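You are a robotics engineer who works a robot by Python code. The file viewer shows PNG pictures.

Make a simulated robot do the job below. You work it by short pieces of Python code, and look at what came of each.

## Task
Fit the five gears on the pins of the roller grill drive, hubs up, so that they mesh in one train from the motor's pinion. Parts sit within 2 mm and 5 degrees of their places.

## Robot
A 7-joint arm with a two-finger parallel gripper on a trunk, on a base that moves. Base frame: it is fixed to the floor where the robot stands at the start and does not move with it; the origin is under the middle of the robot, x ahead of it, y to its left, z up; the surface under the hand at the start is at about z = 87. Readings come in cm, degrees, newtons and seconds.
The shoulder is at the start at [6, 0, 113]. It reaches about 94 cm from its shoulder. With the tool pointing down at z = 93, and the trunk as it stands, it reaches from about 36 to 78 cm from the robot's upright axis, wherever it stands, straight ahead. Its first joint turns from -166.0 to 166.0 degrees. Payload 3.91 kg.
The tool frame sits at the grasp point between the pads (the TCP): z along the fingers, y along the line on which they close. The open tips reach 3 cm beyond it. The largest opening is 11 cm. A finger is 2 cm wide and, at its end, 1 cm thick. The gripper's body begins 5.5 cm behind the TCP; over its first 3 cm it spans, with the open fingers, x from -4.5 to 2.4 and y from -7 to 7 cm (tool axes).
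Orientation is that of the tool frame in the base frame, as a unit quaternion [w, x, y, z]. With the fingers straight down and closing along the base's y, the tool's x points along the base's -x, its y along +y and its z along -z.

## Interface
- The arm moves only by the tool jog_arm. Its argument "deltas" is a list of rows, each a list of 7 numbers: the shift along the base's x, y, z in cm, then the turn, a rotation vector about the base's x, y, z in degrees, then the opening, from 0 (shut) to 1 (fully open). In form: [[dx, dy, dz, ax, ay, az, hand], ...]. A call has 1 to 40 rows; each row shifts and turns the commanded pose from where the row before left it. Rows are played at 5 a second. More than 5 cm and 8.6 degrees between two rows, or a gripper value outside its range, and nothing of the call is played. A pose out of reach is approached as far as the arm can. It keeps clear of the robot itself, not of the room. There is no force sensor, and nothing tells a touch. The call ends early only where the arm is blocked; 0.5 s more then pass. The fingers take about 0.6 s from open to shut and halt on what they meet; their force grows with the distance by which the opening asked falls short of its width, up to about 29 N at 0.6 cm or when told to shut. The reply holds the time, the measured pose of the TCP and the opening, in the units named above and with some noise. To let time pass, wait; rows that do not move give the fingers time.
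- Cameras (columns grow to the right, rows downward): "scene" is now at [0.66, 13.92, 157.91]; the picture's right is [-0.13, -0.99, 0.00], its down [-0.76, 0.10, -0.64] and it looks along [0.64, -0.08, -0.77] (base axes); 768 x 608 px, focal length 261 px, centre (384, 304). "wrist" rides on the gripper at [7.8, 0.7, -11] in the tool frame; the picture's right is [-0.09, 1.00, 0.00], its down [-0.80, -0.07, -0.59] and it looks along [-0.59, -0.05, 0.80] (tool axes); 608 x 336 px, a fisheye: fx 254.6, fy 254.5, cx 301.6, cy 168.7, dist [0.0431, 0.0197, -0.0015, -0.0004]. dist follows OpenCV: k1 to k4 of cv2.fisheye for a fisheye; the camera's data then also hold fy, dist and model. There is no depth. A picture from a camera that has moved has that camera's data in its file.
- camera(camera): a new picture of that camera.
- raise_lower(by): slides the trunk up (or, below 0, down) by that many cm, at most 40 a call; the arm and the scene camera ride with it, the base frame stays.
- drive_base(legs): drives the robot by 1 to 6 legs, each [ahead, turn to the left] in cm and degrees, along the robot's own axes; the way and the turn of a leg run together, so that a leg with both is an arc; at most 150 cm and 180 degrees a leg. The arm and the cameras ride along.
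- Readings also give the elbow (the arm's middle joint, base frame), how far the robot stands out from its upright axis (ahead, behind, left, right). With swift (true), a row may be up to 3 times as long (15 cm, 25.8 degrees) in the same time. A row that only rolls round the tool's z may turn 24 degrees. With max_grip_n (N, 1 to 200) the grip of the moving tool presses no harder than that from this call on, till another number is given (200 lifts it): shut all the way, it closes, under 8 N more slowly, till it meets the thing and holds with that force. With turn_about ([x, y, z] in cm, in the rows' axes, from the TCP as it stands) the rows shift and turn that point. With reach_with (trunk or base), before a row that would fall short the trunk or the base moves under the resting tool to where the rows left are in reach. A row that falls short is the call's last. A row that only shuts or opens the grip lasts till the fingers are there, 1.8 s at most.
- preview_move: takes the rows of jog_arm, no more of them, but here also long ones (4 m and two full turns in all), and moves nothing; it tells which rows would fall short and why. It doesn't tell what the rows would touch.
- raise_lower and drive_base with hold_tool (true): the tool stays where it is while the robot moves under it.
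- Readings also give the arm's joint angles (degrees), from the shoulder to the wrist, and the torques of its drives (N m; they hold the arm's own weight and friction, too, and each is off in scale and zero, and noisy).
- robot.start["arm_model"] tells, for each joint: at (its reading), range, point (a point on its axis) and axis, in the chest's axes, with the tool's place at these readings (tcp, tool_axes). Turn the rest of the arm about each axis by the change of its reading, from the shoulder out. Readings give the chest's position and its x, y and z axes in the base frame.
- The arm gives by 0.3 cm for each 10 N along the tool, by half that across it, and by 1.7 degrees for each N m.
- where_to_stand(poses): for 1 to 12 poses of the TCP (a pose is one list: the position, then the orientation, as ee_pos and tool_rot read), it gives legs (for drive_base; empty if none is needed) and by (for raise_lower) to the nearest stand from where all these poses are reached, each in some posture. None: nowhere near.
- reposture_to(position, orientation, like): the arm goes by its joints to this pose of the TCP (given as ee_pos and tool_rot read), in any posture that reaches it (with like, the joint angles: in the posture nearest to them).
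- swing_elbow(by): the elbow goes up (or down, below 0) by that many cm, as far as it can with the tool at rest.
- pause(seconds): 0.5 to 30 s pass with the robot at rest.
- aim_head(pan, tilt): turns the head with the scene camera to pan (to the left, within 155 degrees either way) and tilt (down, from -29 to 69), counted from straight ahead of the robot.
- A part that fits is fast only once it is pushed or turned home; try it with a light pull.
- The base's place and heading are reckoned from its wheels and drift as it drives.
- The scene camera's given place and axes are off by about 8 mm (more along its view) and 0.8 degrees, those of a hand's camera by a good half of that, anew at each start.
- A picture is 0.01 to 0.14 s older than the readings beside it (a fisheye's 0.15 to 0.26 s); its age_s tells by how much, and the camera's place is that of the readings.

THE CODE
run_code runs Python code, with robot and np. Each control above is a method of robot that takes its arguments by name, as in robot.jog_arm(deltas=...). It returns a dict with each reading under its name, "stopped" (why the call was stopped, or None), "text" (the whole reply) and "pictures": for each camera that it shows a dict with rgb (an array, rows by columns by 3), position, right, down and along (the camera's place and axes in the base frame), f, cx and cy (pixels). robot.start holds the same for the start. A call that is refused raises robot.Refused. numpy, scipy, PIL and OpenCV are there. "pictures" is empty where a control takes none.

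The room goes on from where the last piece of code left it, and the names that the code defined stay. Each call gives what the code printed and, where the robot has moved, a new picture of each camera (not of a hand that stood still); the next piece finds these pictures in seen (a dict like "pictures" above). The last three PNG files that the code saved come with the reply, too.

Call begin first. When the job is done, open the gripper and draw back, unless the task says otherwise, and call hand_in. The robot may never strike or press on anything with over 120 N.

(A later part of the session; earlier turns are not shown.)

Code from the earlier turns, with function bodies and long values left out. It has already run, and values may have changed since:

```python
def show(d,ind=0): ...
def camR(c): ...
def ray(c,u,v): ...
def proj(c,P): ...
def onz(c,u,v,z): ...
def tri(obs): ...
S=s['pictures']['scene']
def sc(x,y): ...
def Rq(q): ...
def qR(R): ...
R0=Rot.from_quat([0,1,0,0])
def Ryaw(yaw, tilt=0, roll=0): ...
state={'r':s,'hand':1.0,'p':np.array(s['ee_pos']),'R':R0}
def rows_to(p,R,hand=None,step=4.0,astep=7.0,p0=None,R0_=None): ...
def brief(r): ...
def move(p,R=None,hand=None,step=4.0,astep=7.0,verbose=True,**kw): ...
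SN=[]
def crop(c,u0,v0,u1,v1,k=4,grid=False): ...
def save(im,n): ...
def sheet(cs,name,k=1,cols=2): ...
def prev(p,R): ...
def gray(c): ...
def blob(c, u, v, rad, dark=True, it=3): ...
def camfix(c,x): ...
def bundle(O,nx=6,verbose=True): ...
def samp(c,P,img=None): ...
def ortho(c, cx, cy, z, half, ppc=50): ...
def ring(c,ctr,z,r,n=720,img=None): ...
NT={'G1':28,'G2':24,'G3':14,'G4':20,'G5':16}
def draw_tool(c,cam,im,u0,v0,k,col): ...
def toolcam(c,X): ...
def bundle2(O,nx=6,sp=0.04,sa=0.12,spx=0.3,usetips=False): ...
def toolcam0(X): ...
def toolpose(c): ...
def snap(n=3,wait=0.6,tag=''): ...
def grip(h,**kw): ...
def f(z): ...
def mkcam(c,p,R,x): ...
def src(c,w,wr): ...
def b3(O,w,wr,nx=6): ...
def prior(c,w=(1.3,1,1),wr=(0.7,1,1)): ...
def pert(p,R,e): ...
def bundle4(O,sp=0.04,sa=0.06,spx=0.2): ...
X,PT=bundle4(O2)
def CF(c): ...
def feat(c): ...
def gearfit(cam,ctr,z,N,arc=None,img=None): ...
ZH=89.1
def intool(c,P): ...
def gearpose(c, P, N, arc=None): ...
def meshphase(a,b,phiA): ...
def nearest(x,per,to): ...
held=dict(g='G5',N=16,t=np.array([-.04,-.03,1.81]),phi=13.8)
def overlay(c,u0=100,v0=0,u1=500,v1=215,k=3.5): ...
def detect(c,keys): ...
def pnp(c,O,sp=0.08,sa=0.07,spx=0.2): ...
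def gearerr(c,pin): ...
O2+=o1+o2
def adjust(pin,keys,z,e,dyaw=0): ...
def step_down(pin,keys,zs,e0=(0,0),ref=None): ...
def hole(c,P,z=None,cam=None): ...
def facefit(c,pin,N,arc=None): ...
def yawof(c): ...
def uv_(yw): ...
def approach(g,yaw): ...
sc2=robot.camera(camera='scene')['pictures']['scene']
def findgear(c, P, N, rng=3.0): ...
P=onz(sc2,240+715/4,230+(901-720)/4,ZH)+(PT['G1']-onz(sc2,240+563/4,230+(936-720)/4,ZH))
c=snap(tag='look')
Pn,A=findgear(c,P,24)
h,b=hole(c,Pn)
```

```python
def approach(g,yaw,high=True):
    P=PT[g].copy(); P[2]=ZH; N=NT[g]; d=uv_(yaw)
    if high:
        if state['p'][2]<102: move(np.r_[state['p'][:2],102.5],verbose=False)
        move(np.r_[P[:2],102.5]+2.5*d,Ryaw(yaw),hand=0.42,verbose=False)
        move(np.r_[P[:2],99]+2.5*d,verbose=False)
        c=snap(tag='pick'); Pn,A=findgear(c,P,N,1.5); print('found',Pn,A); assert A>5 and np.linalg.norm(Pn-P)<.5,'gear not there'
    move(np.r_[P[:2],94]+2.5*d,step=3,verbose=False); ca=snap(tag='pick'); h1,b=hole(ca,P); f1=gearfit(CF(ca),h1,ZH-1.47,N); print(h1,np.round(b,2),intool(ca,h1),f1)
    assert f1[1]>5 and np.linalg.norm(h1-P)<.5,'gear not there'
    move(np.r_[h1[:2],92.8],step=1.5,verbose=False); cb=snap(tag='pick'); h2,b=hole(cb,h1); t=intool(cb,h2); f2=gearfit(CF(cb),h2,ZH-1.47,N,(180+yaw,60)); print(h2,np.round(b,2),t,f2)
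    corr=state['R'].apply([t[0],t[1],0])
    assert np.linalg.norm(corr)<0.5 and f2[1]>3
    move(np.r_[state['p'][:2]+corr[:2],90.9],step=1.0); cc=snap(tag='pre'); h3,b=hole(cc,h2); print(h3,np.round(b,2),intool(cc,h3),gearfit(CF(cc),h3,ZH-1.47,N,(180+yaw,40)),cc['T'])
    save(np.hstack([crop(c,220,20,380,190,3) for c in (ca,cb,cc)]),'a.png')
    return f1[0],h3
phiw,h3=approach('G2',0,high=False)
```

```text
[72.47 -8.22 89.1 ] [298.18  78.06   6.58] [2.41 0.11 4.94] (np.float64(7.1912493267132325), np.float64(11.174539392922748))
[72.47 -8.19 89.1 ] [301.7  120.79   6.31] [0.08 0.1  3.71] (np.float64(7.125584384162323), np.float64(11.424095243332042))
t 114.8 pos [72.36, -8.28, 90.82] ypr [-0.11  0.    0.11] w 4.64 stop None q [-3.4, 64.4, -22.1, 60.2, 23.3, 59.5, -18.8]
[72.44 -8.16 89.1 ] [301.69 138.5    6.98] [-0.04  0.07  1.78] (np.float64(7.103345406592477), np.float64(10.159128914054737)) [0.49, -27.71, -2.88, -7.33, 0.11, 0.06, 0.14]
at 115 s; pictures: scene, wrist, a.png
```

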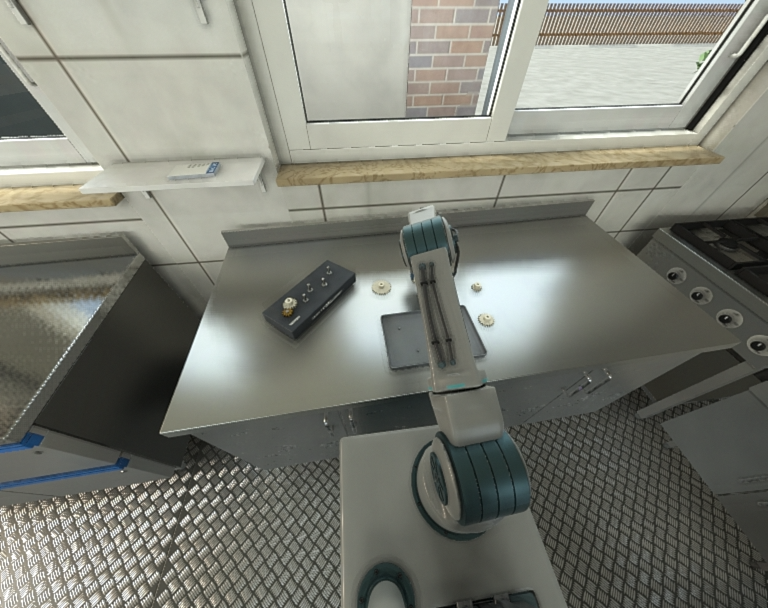

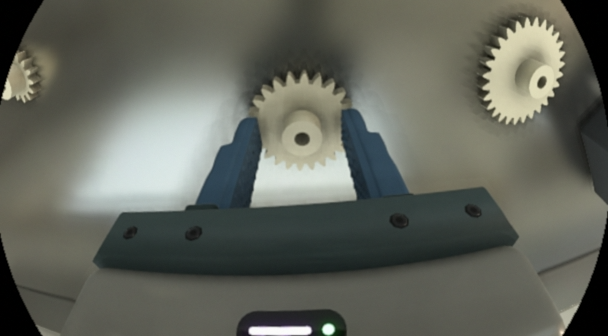

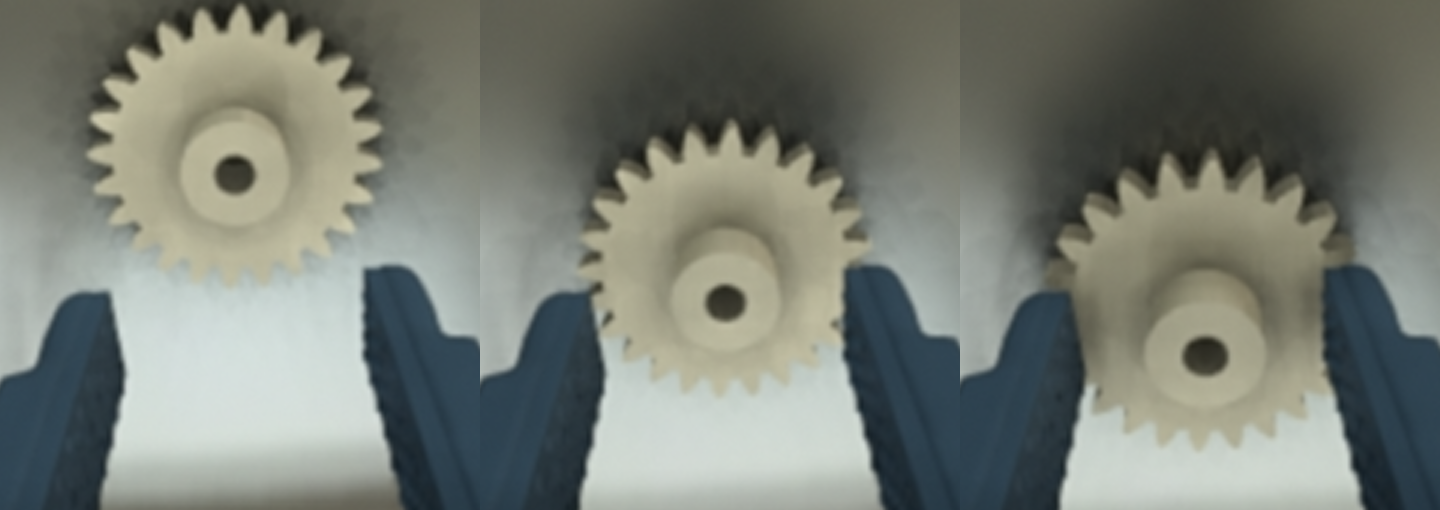

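```python
def take(g,h3):
    global held
    N=NT[g]
    grip(0.0,max_grip_n=20); c=snap(wait=1.0,tag='grip'); h4,b=hole(c,h3); t=intool(c,h4); yw=yawof(c)
    f=gearfit(CF(c),h4,ZH-1.47,N,(180+yw,360/N*(2 if N>=20 else 1.5))); print('w',c['w'],np.round(b,2),t,f,yw)
    assert 1.95<c['w']<2.2
    move(np.r_[state['p'][:2],93.5],step=1.3,verbose=False); move(np.r_[state['p'][:2],103],verbose=False)
    c2=snap(tag='carry'); p,R=prior(c2); h,b2=hole(c2,p+R.apply(t)); print('lifted w',c2['w'],np.round(b2,2),intool(c2,h))
    held=dict(g=g,N=N,t=intool(c2,h),phi=f[0]-yw,px=b2[:2]); print(held)
    save(np.hstack([crop(c,220,40,380,200,4) for c in (c,c2)]),'b.png')
take('G2',h3)
yaw=nearest(meshphase('P1','P2',9.9)-held['phi'],15,20); print(yaw)
move(np.r_[PT['P2'][:2],103]+5*uv_(yaw),Ryaw(yaw)); move(np.r_[PT['P2'][:2],101]+5*uv_(yaw)); c1=snap(tag='look')
move(np.r_[PT['P2'][:2],100.3],step=2); c2=snap(tag='hover')
save(np.vstack([overlay(c1),overlay(c2)]),'a.png')
```

```text
t 116.8 pos [72.32, -8.25, 90.84] ypr [-0.11  0.    0.  ] w 2.1 stop None q [-3.4, 64.3, -22.2, 60.3, 23.3, 59.4, -18.8]
w 2.1 [300.16 139.68   6.97] [-0.1  -0.02  1.76] (np.float64(6.903711520316619), np.float64(9.998640759973282)) -0.12053213334266256
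lifted w 2.1 [300.15 139.73   6.94] [-0.1  -0.02  1.76]
{'g': 'G2', 'N': 24, 't': array([-0.1 , -0.02,  1.76]), 'phi': np.float64(7.024243653659282), 'px': (np.float64(300.1497755149259), np.float64(139.72806057776677))}
27.057451183937083
t 123.2 pos [66.27, 35.72, 102.94] ypr [26.96 -0.2  -0.16] w 2.1 stop None q [-36.5, 61.9, -16.9, 42.3, 15.1, 77.2, -2.0]
t 123.9 pos [66.47, 35.57, 101.07] ypr [27.07 -0.11 -0.03] w 2.1 stop None q [-36.4, 62.9, -16.6, 43.6, 15.1, 75.0, -2.2]
t 125.5 pos [61.99, 33.34, 100.25] ypr [26.96 -0.2  -0.16] w 2.1 stop None q [-40.5, 52.9, -18.8, 65.6, 16.4, 63.8, -5.4]
at 126 s; pictures: scene, wrist, b.png, a.png
```

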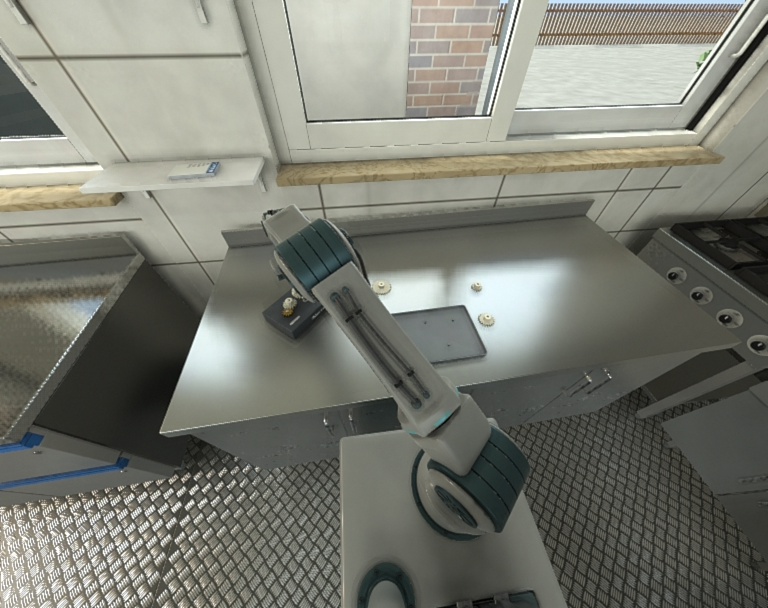

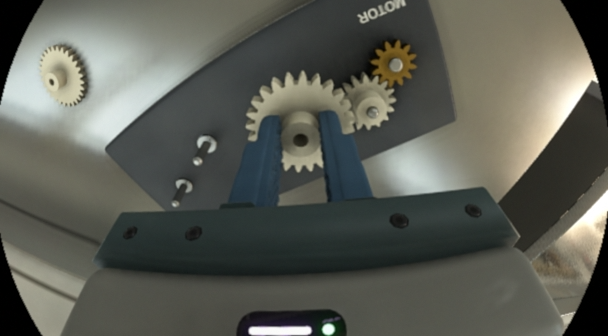

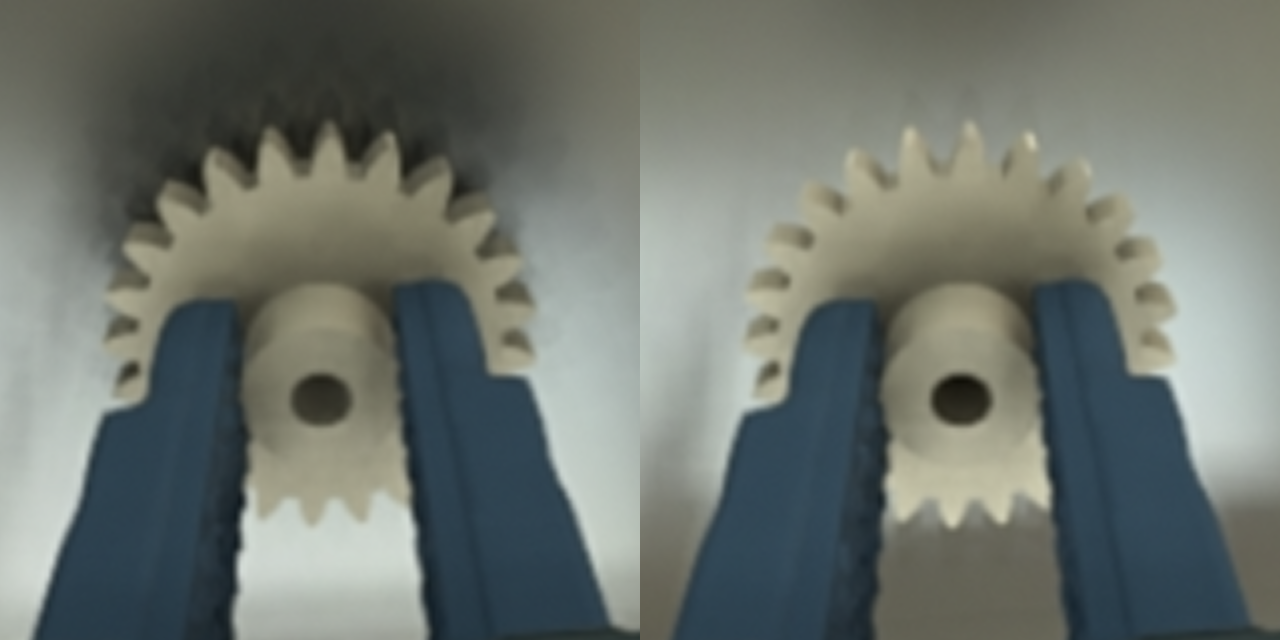

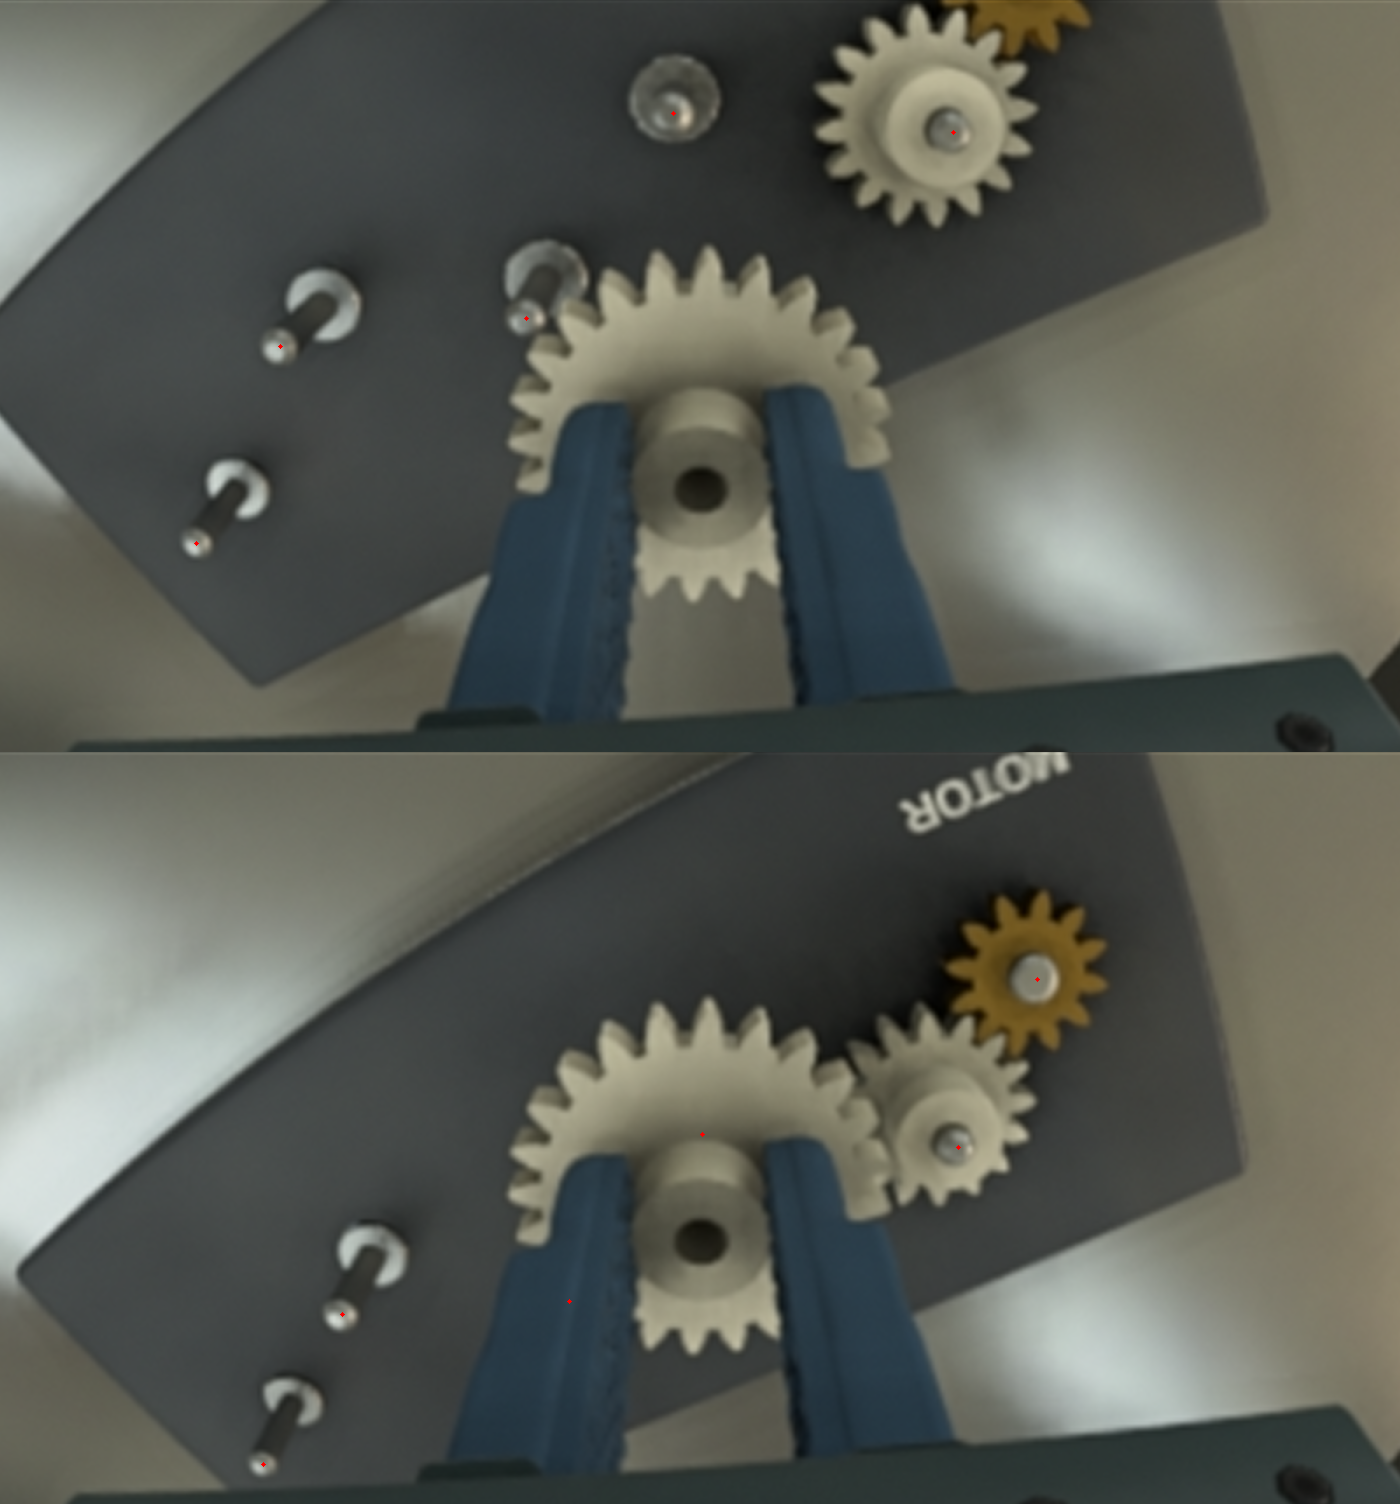

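```python
pnp(c1,detect(c1,['P4','P5'])); ph=facefit(c1,'P1',16)
K=['M','P4','P5']; pnp(c2,detect(c2,K)); e=gearerr(c2,'P2'); want=meshphase('P1','P2',ph); print('want',want)
def bias(): return 0.055*uv_((state['R']*R0.inv()).as_euler('ZYX',degrees=True)[0])[:2]
def dphase(c,want):
    per=360/held['N']; return (want-(held['phi']+yawof(c))+per/2)%per-per/2
c,e=adjust('P2',K,99.6,e-bias(),dphase(c2,want)); print(e-bias(),dphase(c,want),c['T'])
```

```text
pnp 53 d [-0.04  0.02  0.02 -0.   -0.01 -0.03] res [ 0.19 -0.02 -0.21  0.03] pose [ 66.35  35.67 101.01] [26.99 -0.12 -0.11] cmd [ 66.38  35.61 101.  ] ee [ 66.46  35.61 101.05]
P1 free [-0.01  0.03 92.8 ] 12.1 | on pin z 92.9 phase [ 9.74 12.02]
pnp 54 d [-0.01  0.01 -0.05 -0.   -0.01  0.02] res [-0.04 -0.01  0.03 -0.07  0.03  0.08] pose [ 61.96  33.35 100.25] [26.91 -0.08 -0.14] cmd [ 61.92  33.34 100.3 ] ee [ 62.01  33.34 100.25]
bore bottom [62.07 33.37 96.02] err xy [0.14 0.03] top err [0.14 0.03] phase 3.9382799332832548
want 4.188486867024729
t 126.8 pos [61.84, 33.22, 99.6] ypr [26.82 -0.08 -0.14] w 2.1 stop None q [-40.5, 53.3, -18.6, 66.1, 16.5, 63.0, -5.4]
pnp 55 d [ 0.05  0.03 -0.02 -0.01 -0.05  0.09] res [-0.07  0.03 -0.27 -0.52  0.42  0.59] pose [61.87 33.33 99.58] [27.07 -0.09 -0.16] cmd [61.83 33.33 99.6 ] ee [61.85 33.22 99.62]
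bore bottom [61.98 33.35 95.35] err xy [0.06 0.01] top err [0.05 0.01] phase 4.097531779109083
[ 0.01 -0.02] 0.09095508791564555 [0.31, -26.19, -2.52, -7.77, 0.11, 0.02, 0.17]
at 128 s; pictures: scene, wrist
```

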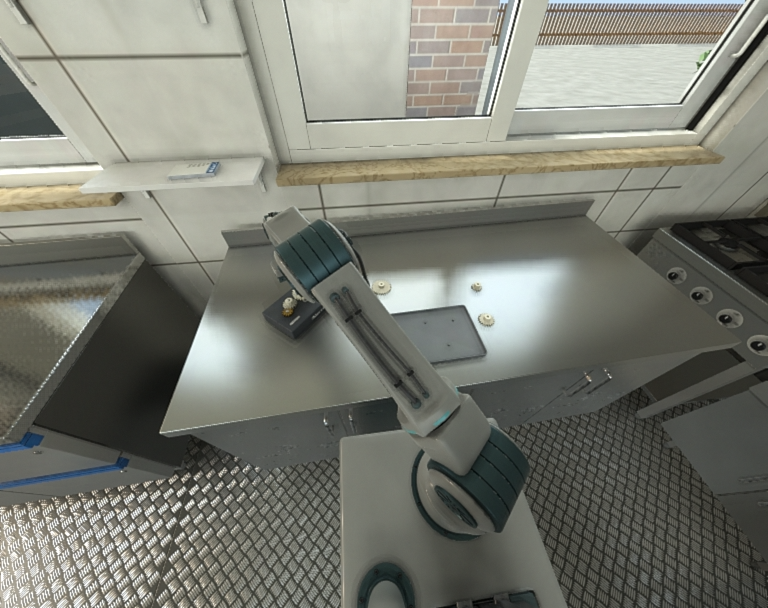

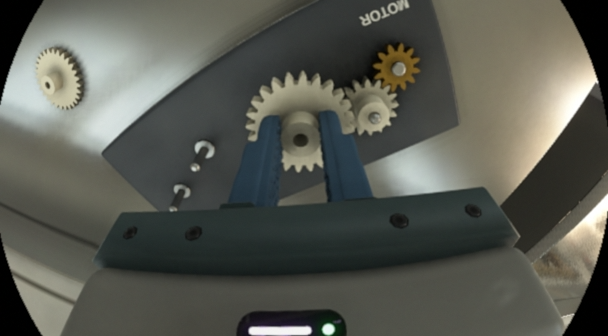

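```python
import io,contextlib
def step_down(pin,keys,zs,e0=(0,0),box=(200,20,420,190)):
    e=np.array(e0,float); ims=[]
    for z in zs:
        move(np.r_[state['p'][:2]-e,z],step=0.3,verbose=False); c=snap(2,tag='ins',wait=0.5); e=np.zeros(2)
        with contextlib.redirect_stdout(io.StringIO()):
            o=detect(c,keys) if keys else []
            if o: pnp(c,o)
            er=gearerr(c,pin)
        p,R=c['pose'] if 'pose' in c else prior(c)
        h,b=hole(c,p+R.apply(held['t']))
        print('z cmd',z,'n',len(o),'z',p[2].round(2),'ee',c['ee'],'err',er-bias(),'ph',round((held['phi']+yawof(c))%(360/held['N']),2),'px',np.round(b[:2],1),'T',c['T'])
        ims.append(crop(c,*box,2.4))
        if p[2]-z>0.2: print('HALT'); break
    while len(ims)%3: ims.append(np.zeros_like(ims[0]))
    save(np.vstack([np.hstack(ims[i:i+3]) for i in range(0,len(ims),3)]),'a.png')
step_down('P2',['M','P4'],[99.0,98.5,97.9,97.3,96.9,96.5])
```

```text
z cmd 99.0 n 2 z 98.98 ee [61.85 33.22 98.92] err [-0.    0.03] ph 3.98 px [299.9 139.5] T [0.05, -26.28, -2.39, -7.88, 0.11, 0.12, 0.13]
z cmd 98.5 n 2 z 98.52 ee [61.83 33.21 98.61] err [ 0.   -0.01] ph 3.96 px [300.  139.5] T [0.23, -26.42, -2.21, -7.7, 0.13, 0.04, 0.15]
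z cmd 97.9 n 2 z 97.87 ee [61.91 33.38 97.76] err [ 0.03 -0.01] ph 3.97 px [300.  139.4] T [-0.19, -26.47, -2.05, -7.97, 0.24, -0.02, 0.11]
z cmd 97.3 n 2 z 97.33 ee [61.89 33.25 97.41] err [ 0.03 -0.01] ph 3.96 px [300.  139.6] T [-0.15, -26.59, -1.97, -7.66, 0.27, -0.08, 0.16]
z cmd 96.9 n 2 z 96.89 ee [61.77 33.31 96.84] err [ 0.04 -0.01] ph 3.99 px [299.9 139.6] T [-0.39, -26.72, -2.11, -7.88, 0.26, -0.06, 0.14]
z cmd 96.5 n 2 z 96.5 ee [61.89 33.3  96.46] err [ 0.04 -0.01] ph 3.97 px [296.9 138.4] T [0.13, -26.66, -1.94, -7.7, 0.27, -0.07, 0.14]
at 135 s; pictures: scene, wrist, a.png
```

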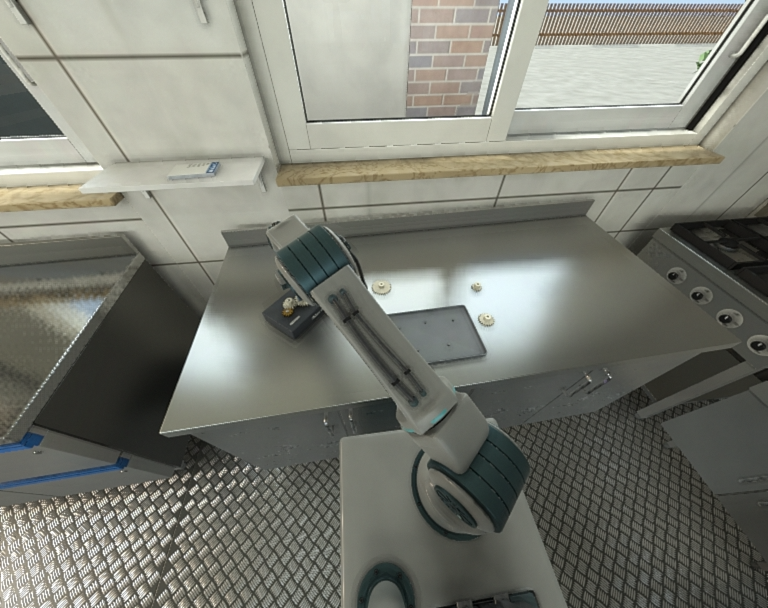

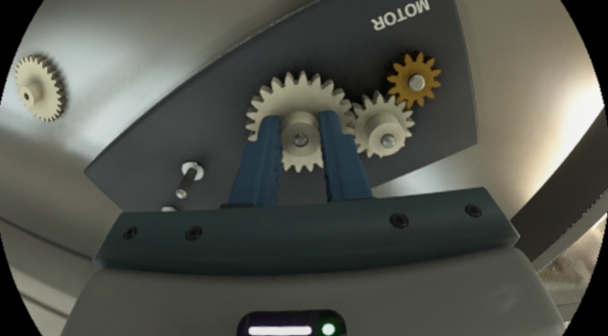

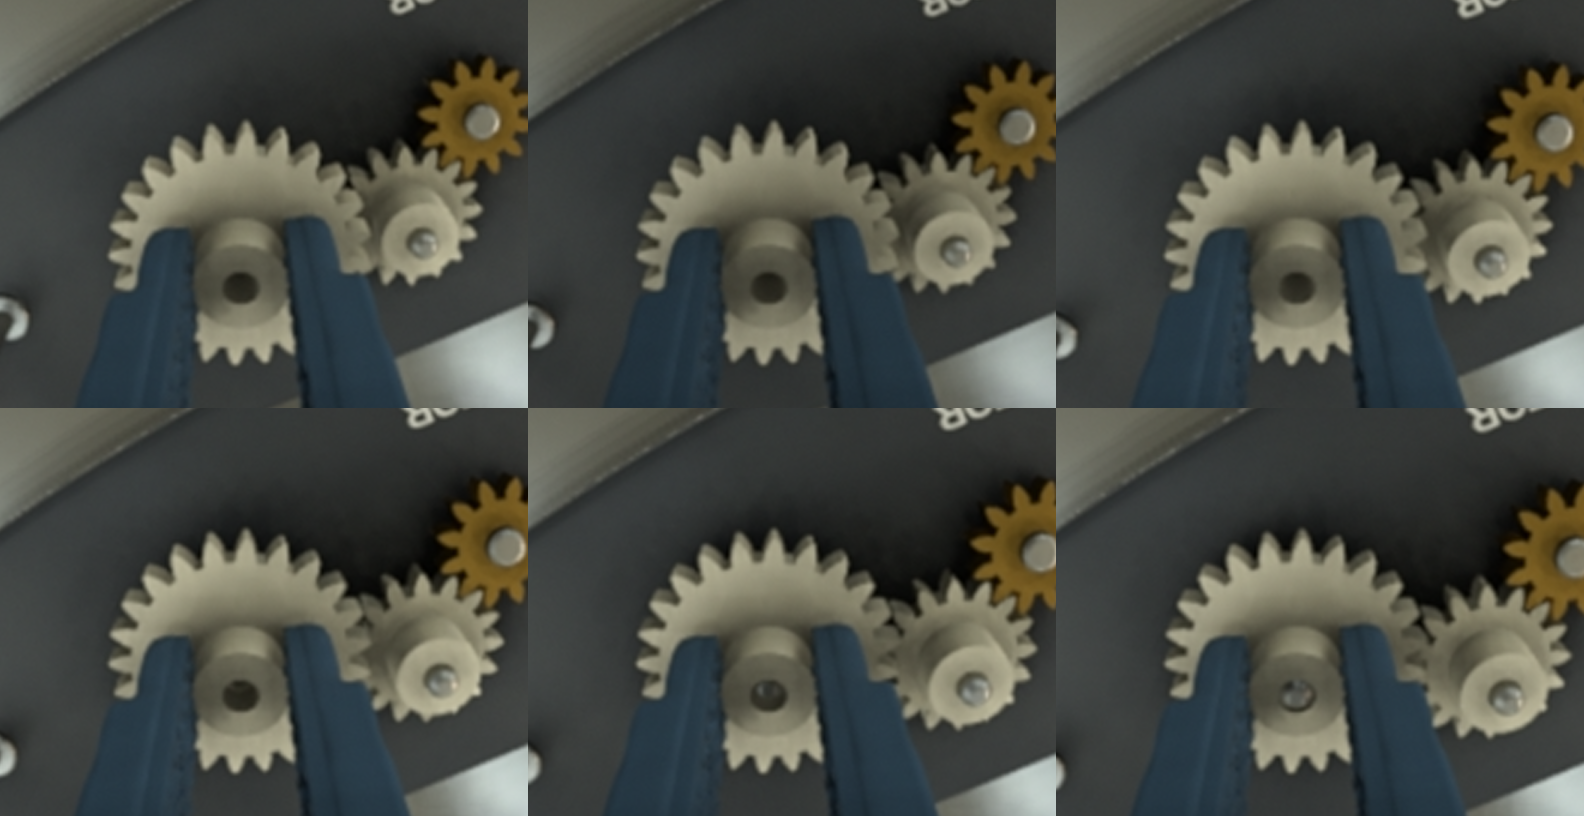

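```python
step_down('P2',['M','P4'],[96.2,96.0,95.8],e0=(-0.02,0.01))
```

```text
z cmd 96.2 n 2 z 96.2 ee [61.85 33.37 96.25] err [ 0.04 -0.01] ph 3.99 px [291.5 138.1] T [-0.18, -26.8, -1.78, -7.51, 0.28, -0.06, 0.12]
z cmd 96.0 n 2 z 96.1 ee [61.86 33.3  96.22] err [ 0.05 -0.02] ph 3.96 px [293.8 137. ] T [-0.11, -24.97, -2.25, -7.18, 0.24, -0.03, 0.15]
z cmd 95.8 n 2 z 96.09 ee [61.86 33.3  96.22] err [ 0.06 -0.02] ph 3.97 px [293.3 137.6] T [-0.14, -22.15, -1.52, -6.04, 0.23, -0.15, 0.14]
HALT
at 138 s; pictures: scene, wrist, a.png
```

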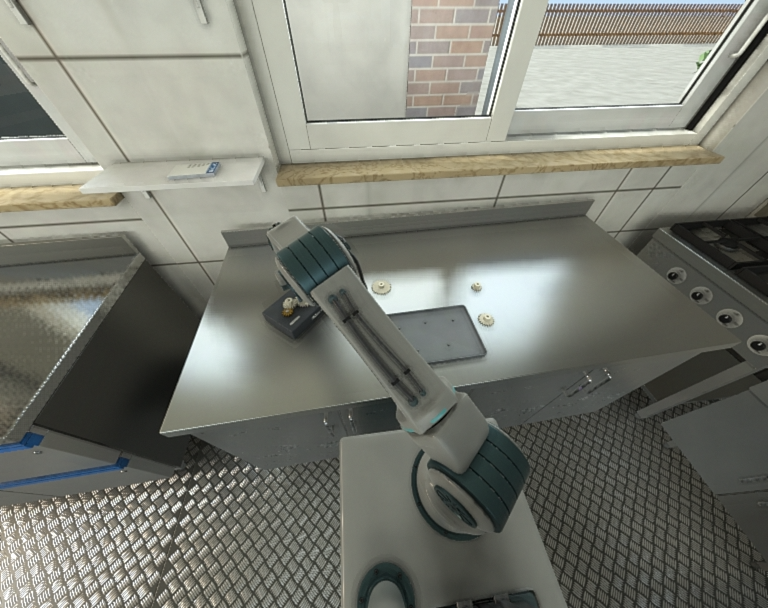

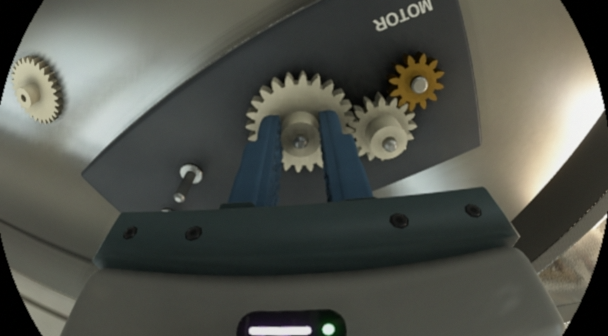

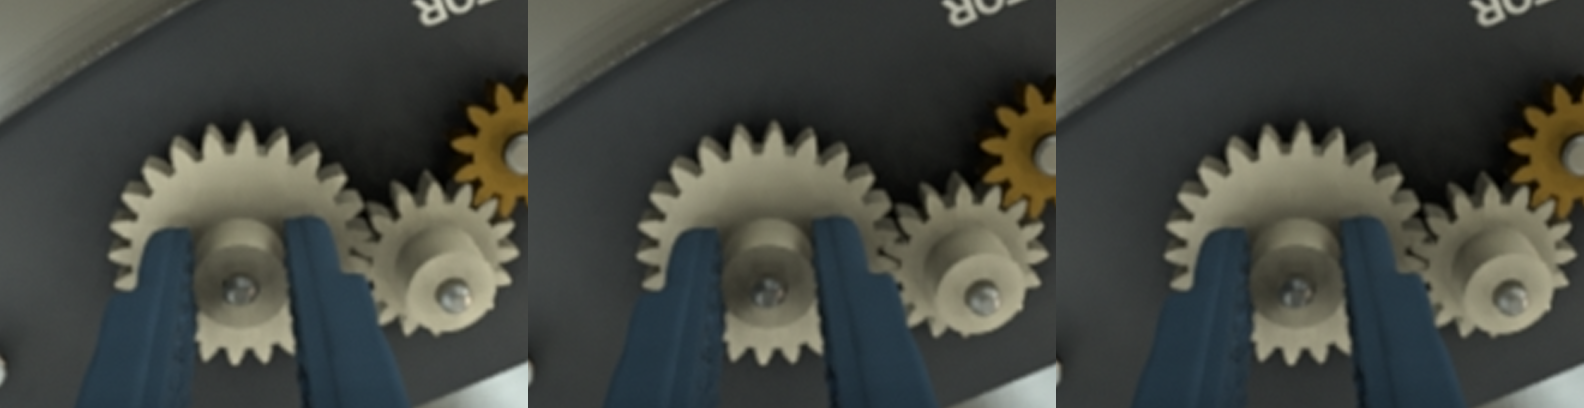

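```python
def release(pin,keys):
    move(np.r_[state['p'][:2],96.12],verbose=False); grip(0.29)
    move(np.r_[state['p'][:2],101],step=1.0,verbose=False)
    yw=(state['R']*R0.inv()).as_euler('ZYX',degrees=True)[0]
    move(np.r_[PT[pin][:2],101]+3*uv_(yw),verbose=False); c=snap(tag='check')
    o=detect(c,keys)
    if o: pnp(c,o)
    save(overlay(c),'b.png'); return c
c=release('P2',['M','P4','P5']); PH={'P1':facefit(c,'P1',16),'P2':facefit(c,'P2',24)}; print(meshphase('P1','P2',PH['P1']))
phiw,h3=approach('G3',-20)
```

```text
t 139.2 pos [61.78, 33.29, 96.04] ypr [27.54 -0.17 -0.28] w 3.16 stop None q [-40.0, 55.8, -17.6, 66.9, 16.7, 59.6, -6.1]
pnp 65 d [-0.    0.    0.04 -0.01 -0.    0.04] res [ 0.   -0.04 -0.08 -0.02  0.11  0.07] pose [ 64.56  34.79 100.99] [27.41 -0.11 -0.17] cmd [ 64.59  34.72 101.  ] ee [ 64.55  34.81 100.96]
P1 free [ 0.06  0.1  92.57] 10.3 | on pin z 92.88 phase [ 9.49 10.04]
P2 free [ 0.04 -0.02 92.96] 14.4 | on pin z 93.1 phase [ 4.01 14.06]
4.356479246847357
found [ 64.96 -28.59  89.1 ] 12.178624774028908
[ 65.02 -28.62  89.1 ] [299.08  75.59   6.62] [2.54 0.17 4.98] (np.float64(12.378607177704493), np.float64(10.383724041399578))
[ 65.01 -28.61  89.1 ] [300.94 121.23   6.31] [0.03 0.05 3.77] (np.float64(12.017553797312202), np.float64(7.207210836044955))
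t 151.0 pos [65.03, -28.61, 91.08] ypr [-19.92   0.13   0.09] w 4.57 stop None q [12.5, 63.3, -26.7, 65.0, 28.3, 57.9, -21.3]
[ 65.08 -28.66  89.1 ] [300.16 138.27   6.84] [-0.08 -0.02  1.88] (np.float64(12.243727556632496), np.float64(6.36472004591415)) [0.45, -26.38, -3.57, -7.17, 0.1, 0.05, 0.15]
at 152 s; pictures: scene, wrist, b.png, a.png
```

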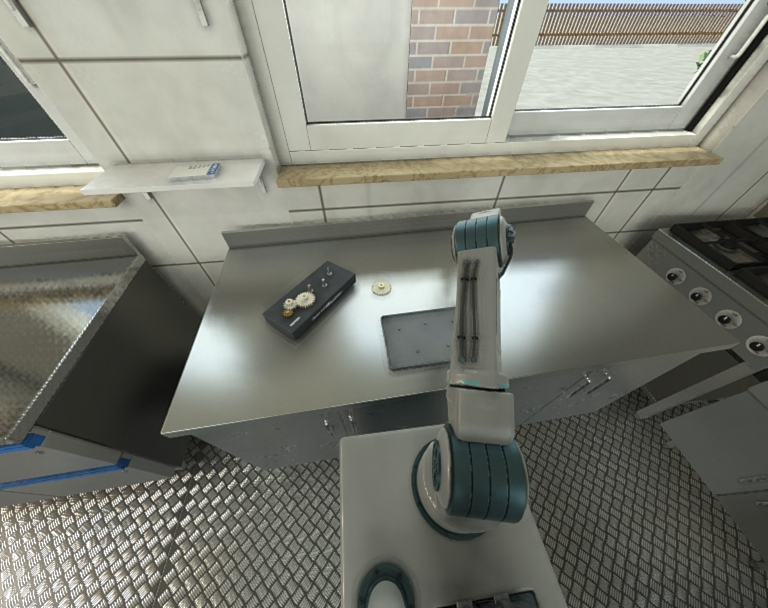

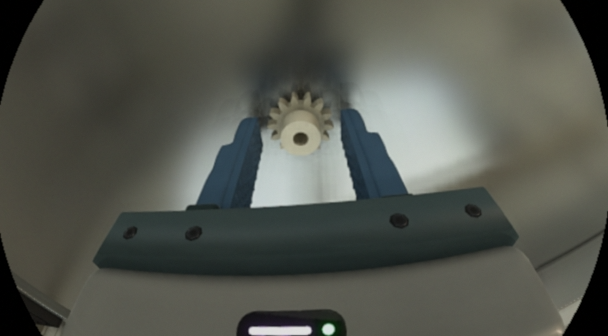

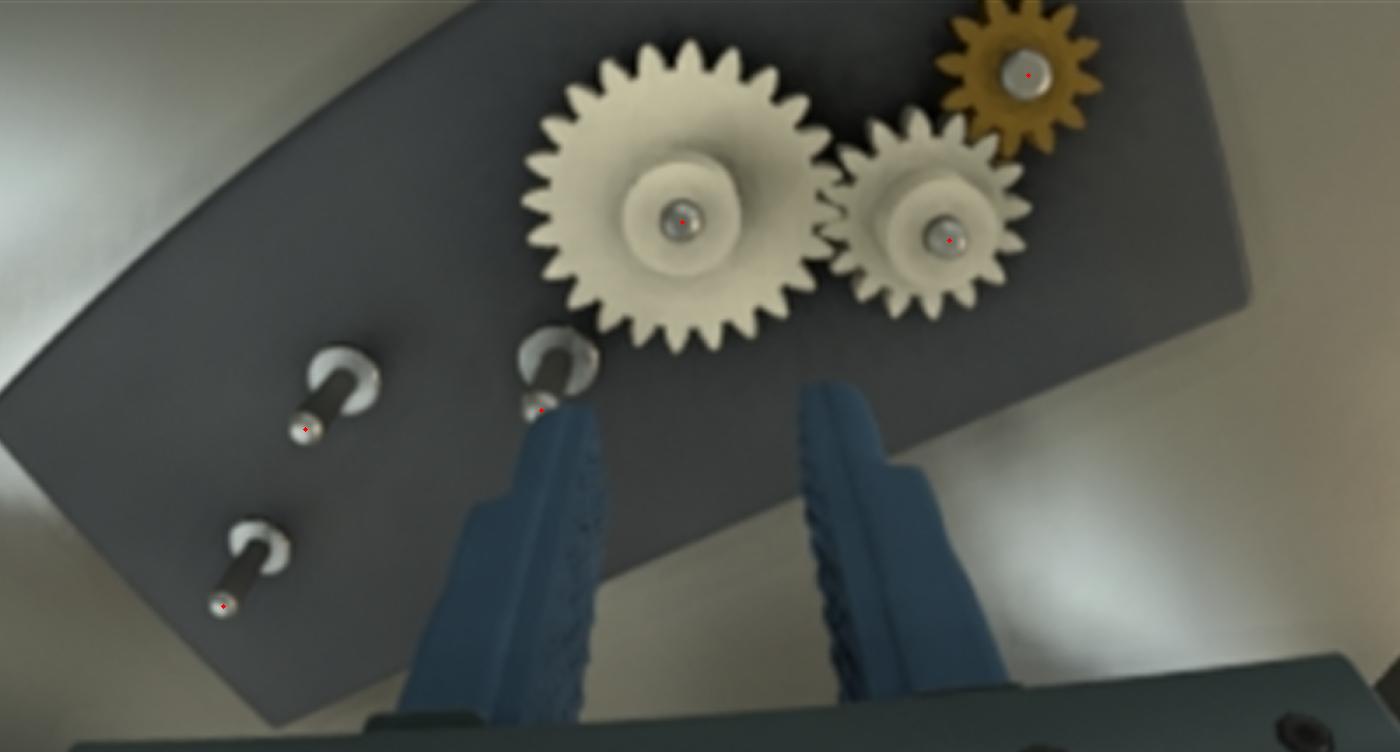

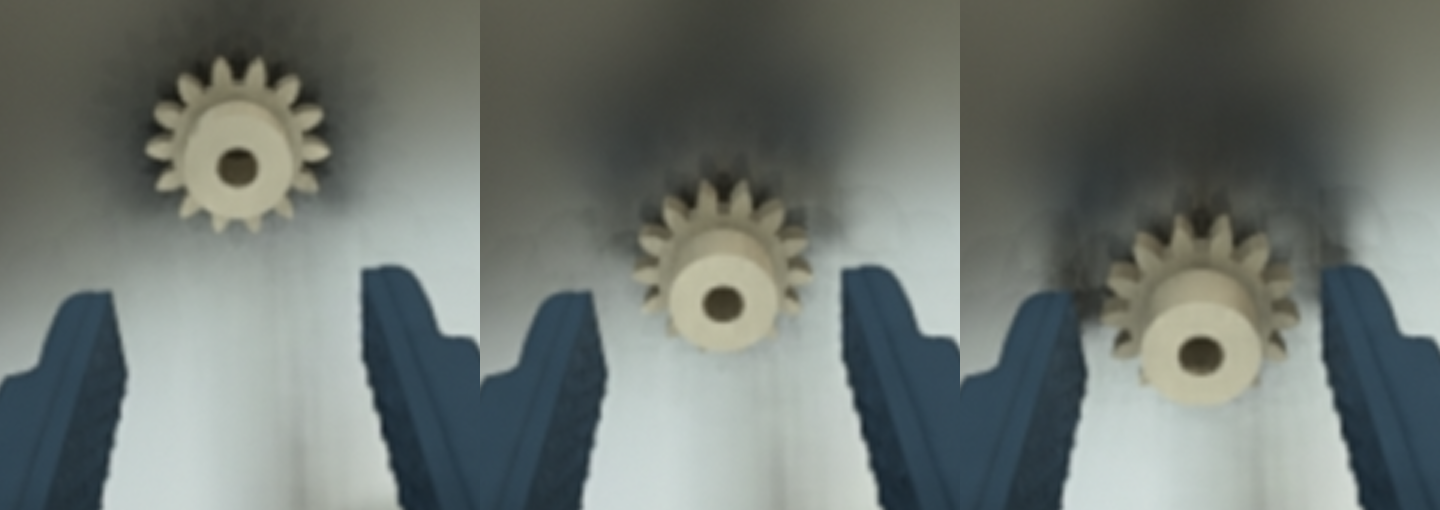

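```python
print(state['r']['robot x, y, heading'],state['r']['chest position'])
take('G3',h3)
held['phi']=(held['phi']+(12.3+19.95))/2 if abs(held['phi']-32.25)<1.5 else held['phi']; print(held)
yaw=nearest(meshphase('P2','P3',PH['P2'])-held['phi'],360/14,25); print(yaw)
move(np.r_[PT['P3'][:2],103]+4*uv_(yaw),Ryaw(yaw)); move(np.r_[PT['P3'][:2],101]+4*uv_(yaw)); c1=snap(tag='look')
move(np.r_[PT['P3'][:2],100.3],step=2); c2=snap(tag='hover')
save(np.vstack([overlay(c1),overlay(c2)]),'a.png')
print(state['r']['robot x, y, heading'],state['r']['chest position'])
```

```text
[-0.24, 0.09, -0.1] [-0.1, 0.0, 113.37]
t 152.7 pos [65.08, -28.61, 91.03] ypr [-19.92   0.25   0.07] w 2.11 stop None q [12.5, 63.4, -26.7, 64.9, 28.3, 58.0, -21.3]
w 2.08 [300.   138.33   6.92] [-0.07 -0.03  1.86] (np.float64(11.673035538804617), np.float64(4.778297493691401)) -19.954979188094033
lifted w 2.08 [300.06 138.33   6.9 ] [-0.07 -0.02  1.86]
{'g': 'G3', 'N': 14, 't': array([-0.07, -0.02,  1.86]), 'phi': np.float64(31.62801472689865), 'px': (np.float64(300.0588086102087), np.float64(138.32510837224146))}
{'g': 'G3', 'N': 14, 't': array([-0.07, -0.02,  1.86]), 'phi': np.float64(31.939007363449324), 'px': (np.float64(300.0588086102087), np.float64(138.32510837224146))}
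35.20318162503226
t 159.8 pos [69.74, 34.23, 103.02] ypr [35.17 -0.07  0.22] w 2.08 stop None q [-30.7, 72.1, -14.7, 20.5, 14.2, 88.0, -9.5]
t 160.5 pos [69.73, 34.16, 101.12] ypr [35.17 -0.07  0.22] w 2.08 stop None q [-31.2, 71.5, -14.6, 25.0, 14.1, 84.2, -10.1]
t 162.1 pos [66.53, 31.85, 100.39] ypr [35.17 -0.07  0.22] w 2.08 stop None q [-35.3, 59.3, -18.0, 52.6, 16.6, 70.1, -15.0]
[-0.24, 0.09, -0.1] [0.04, 0.03, 112.95]
at 163 s; pictures: scene, wrist, b.png, a.png
```

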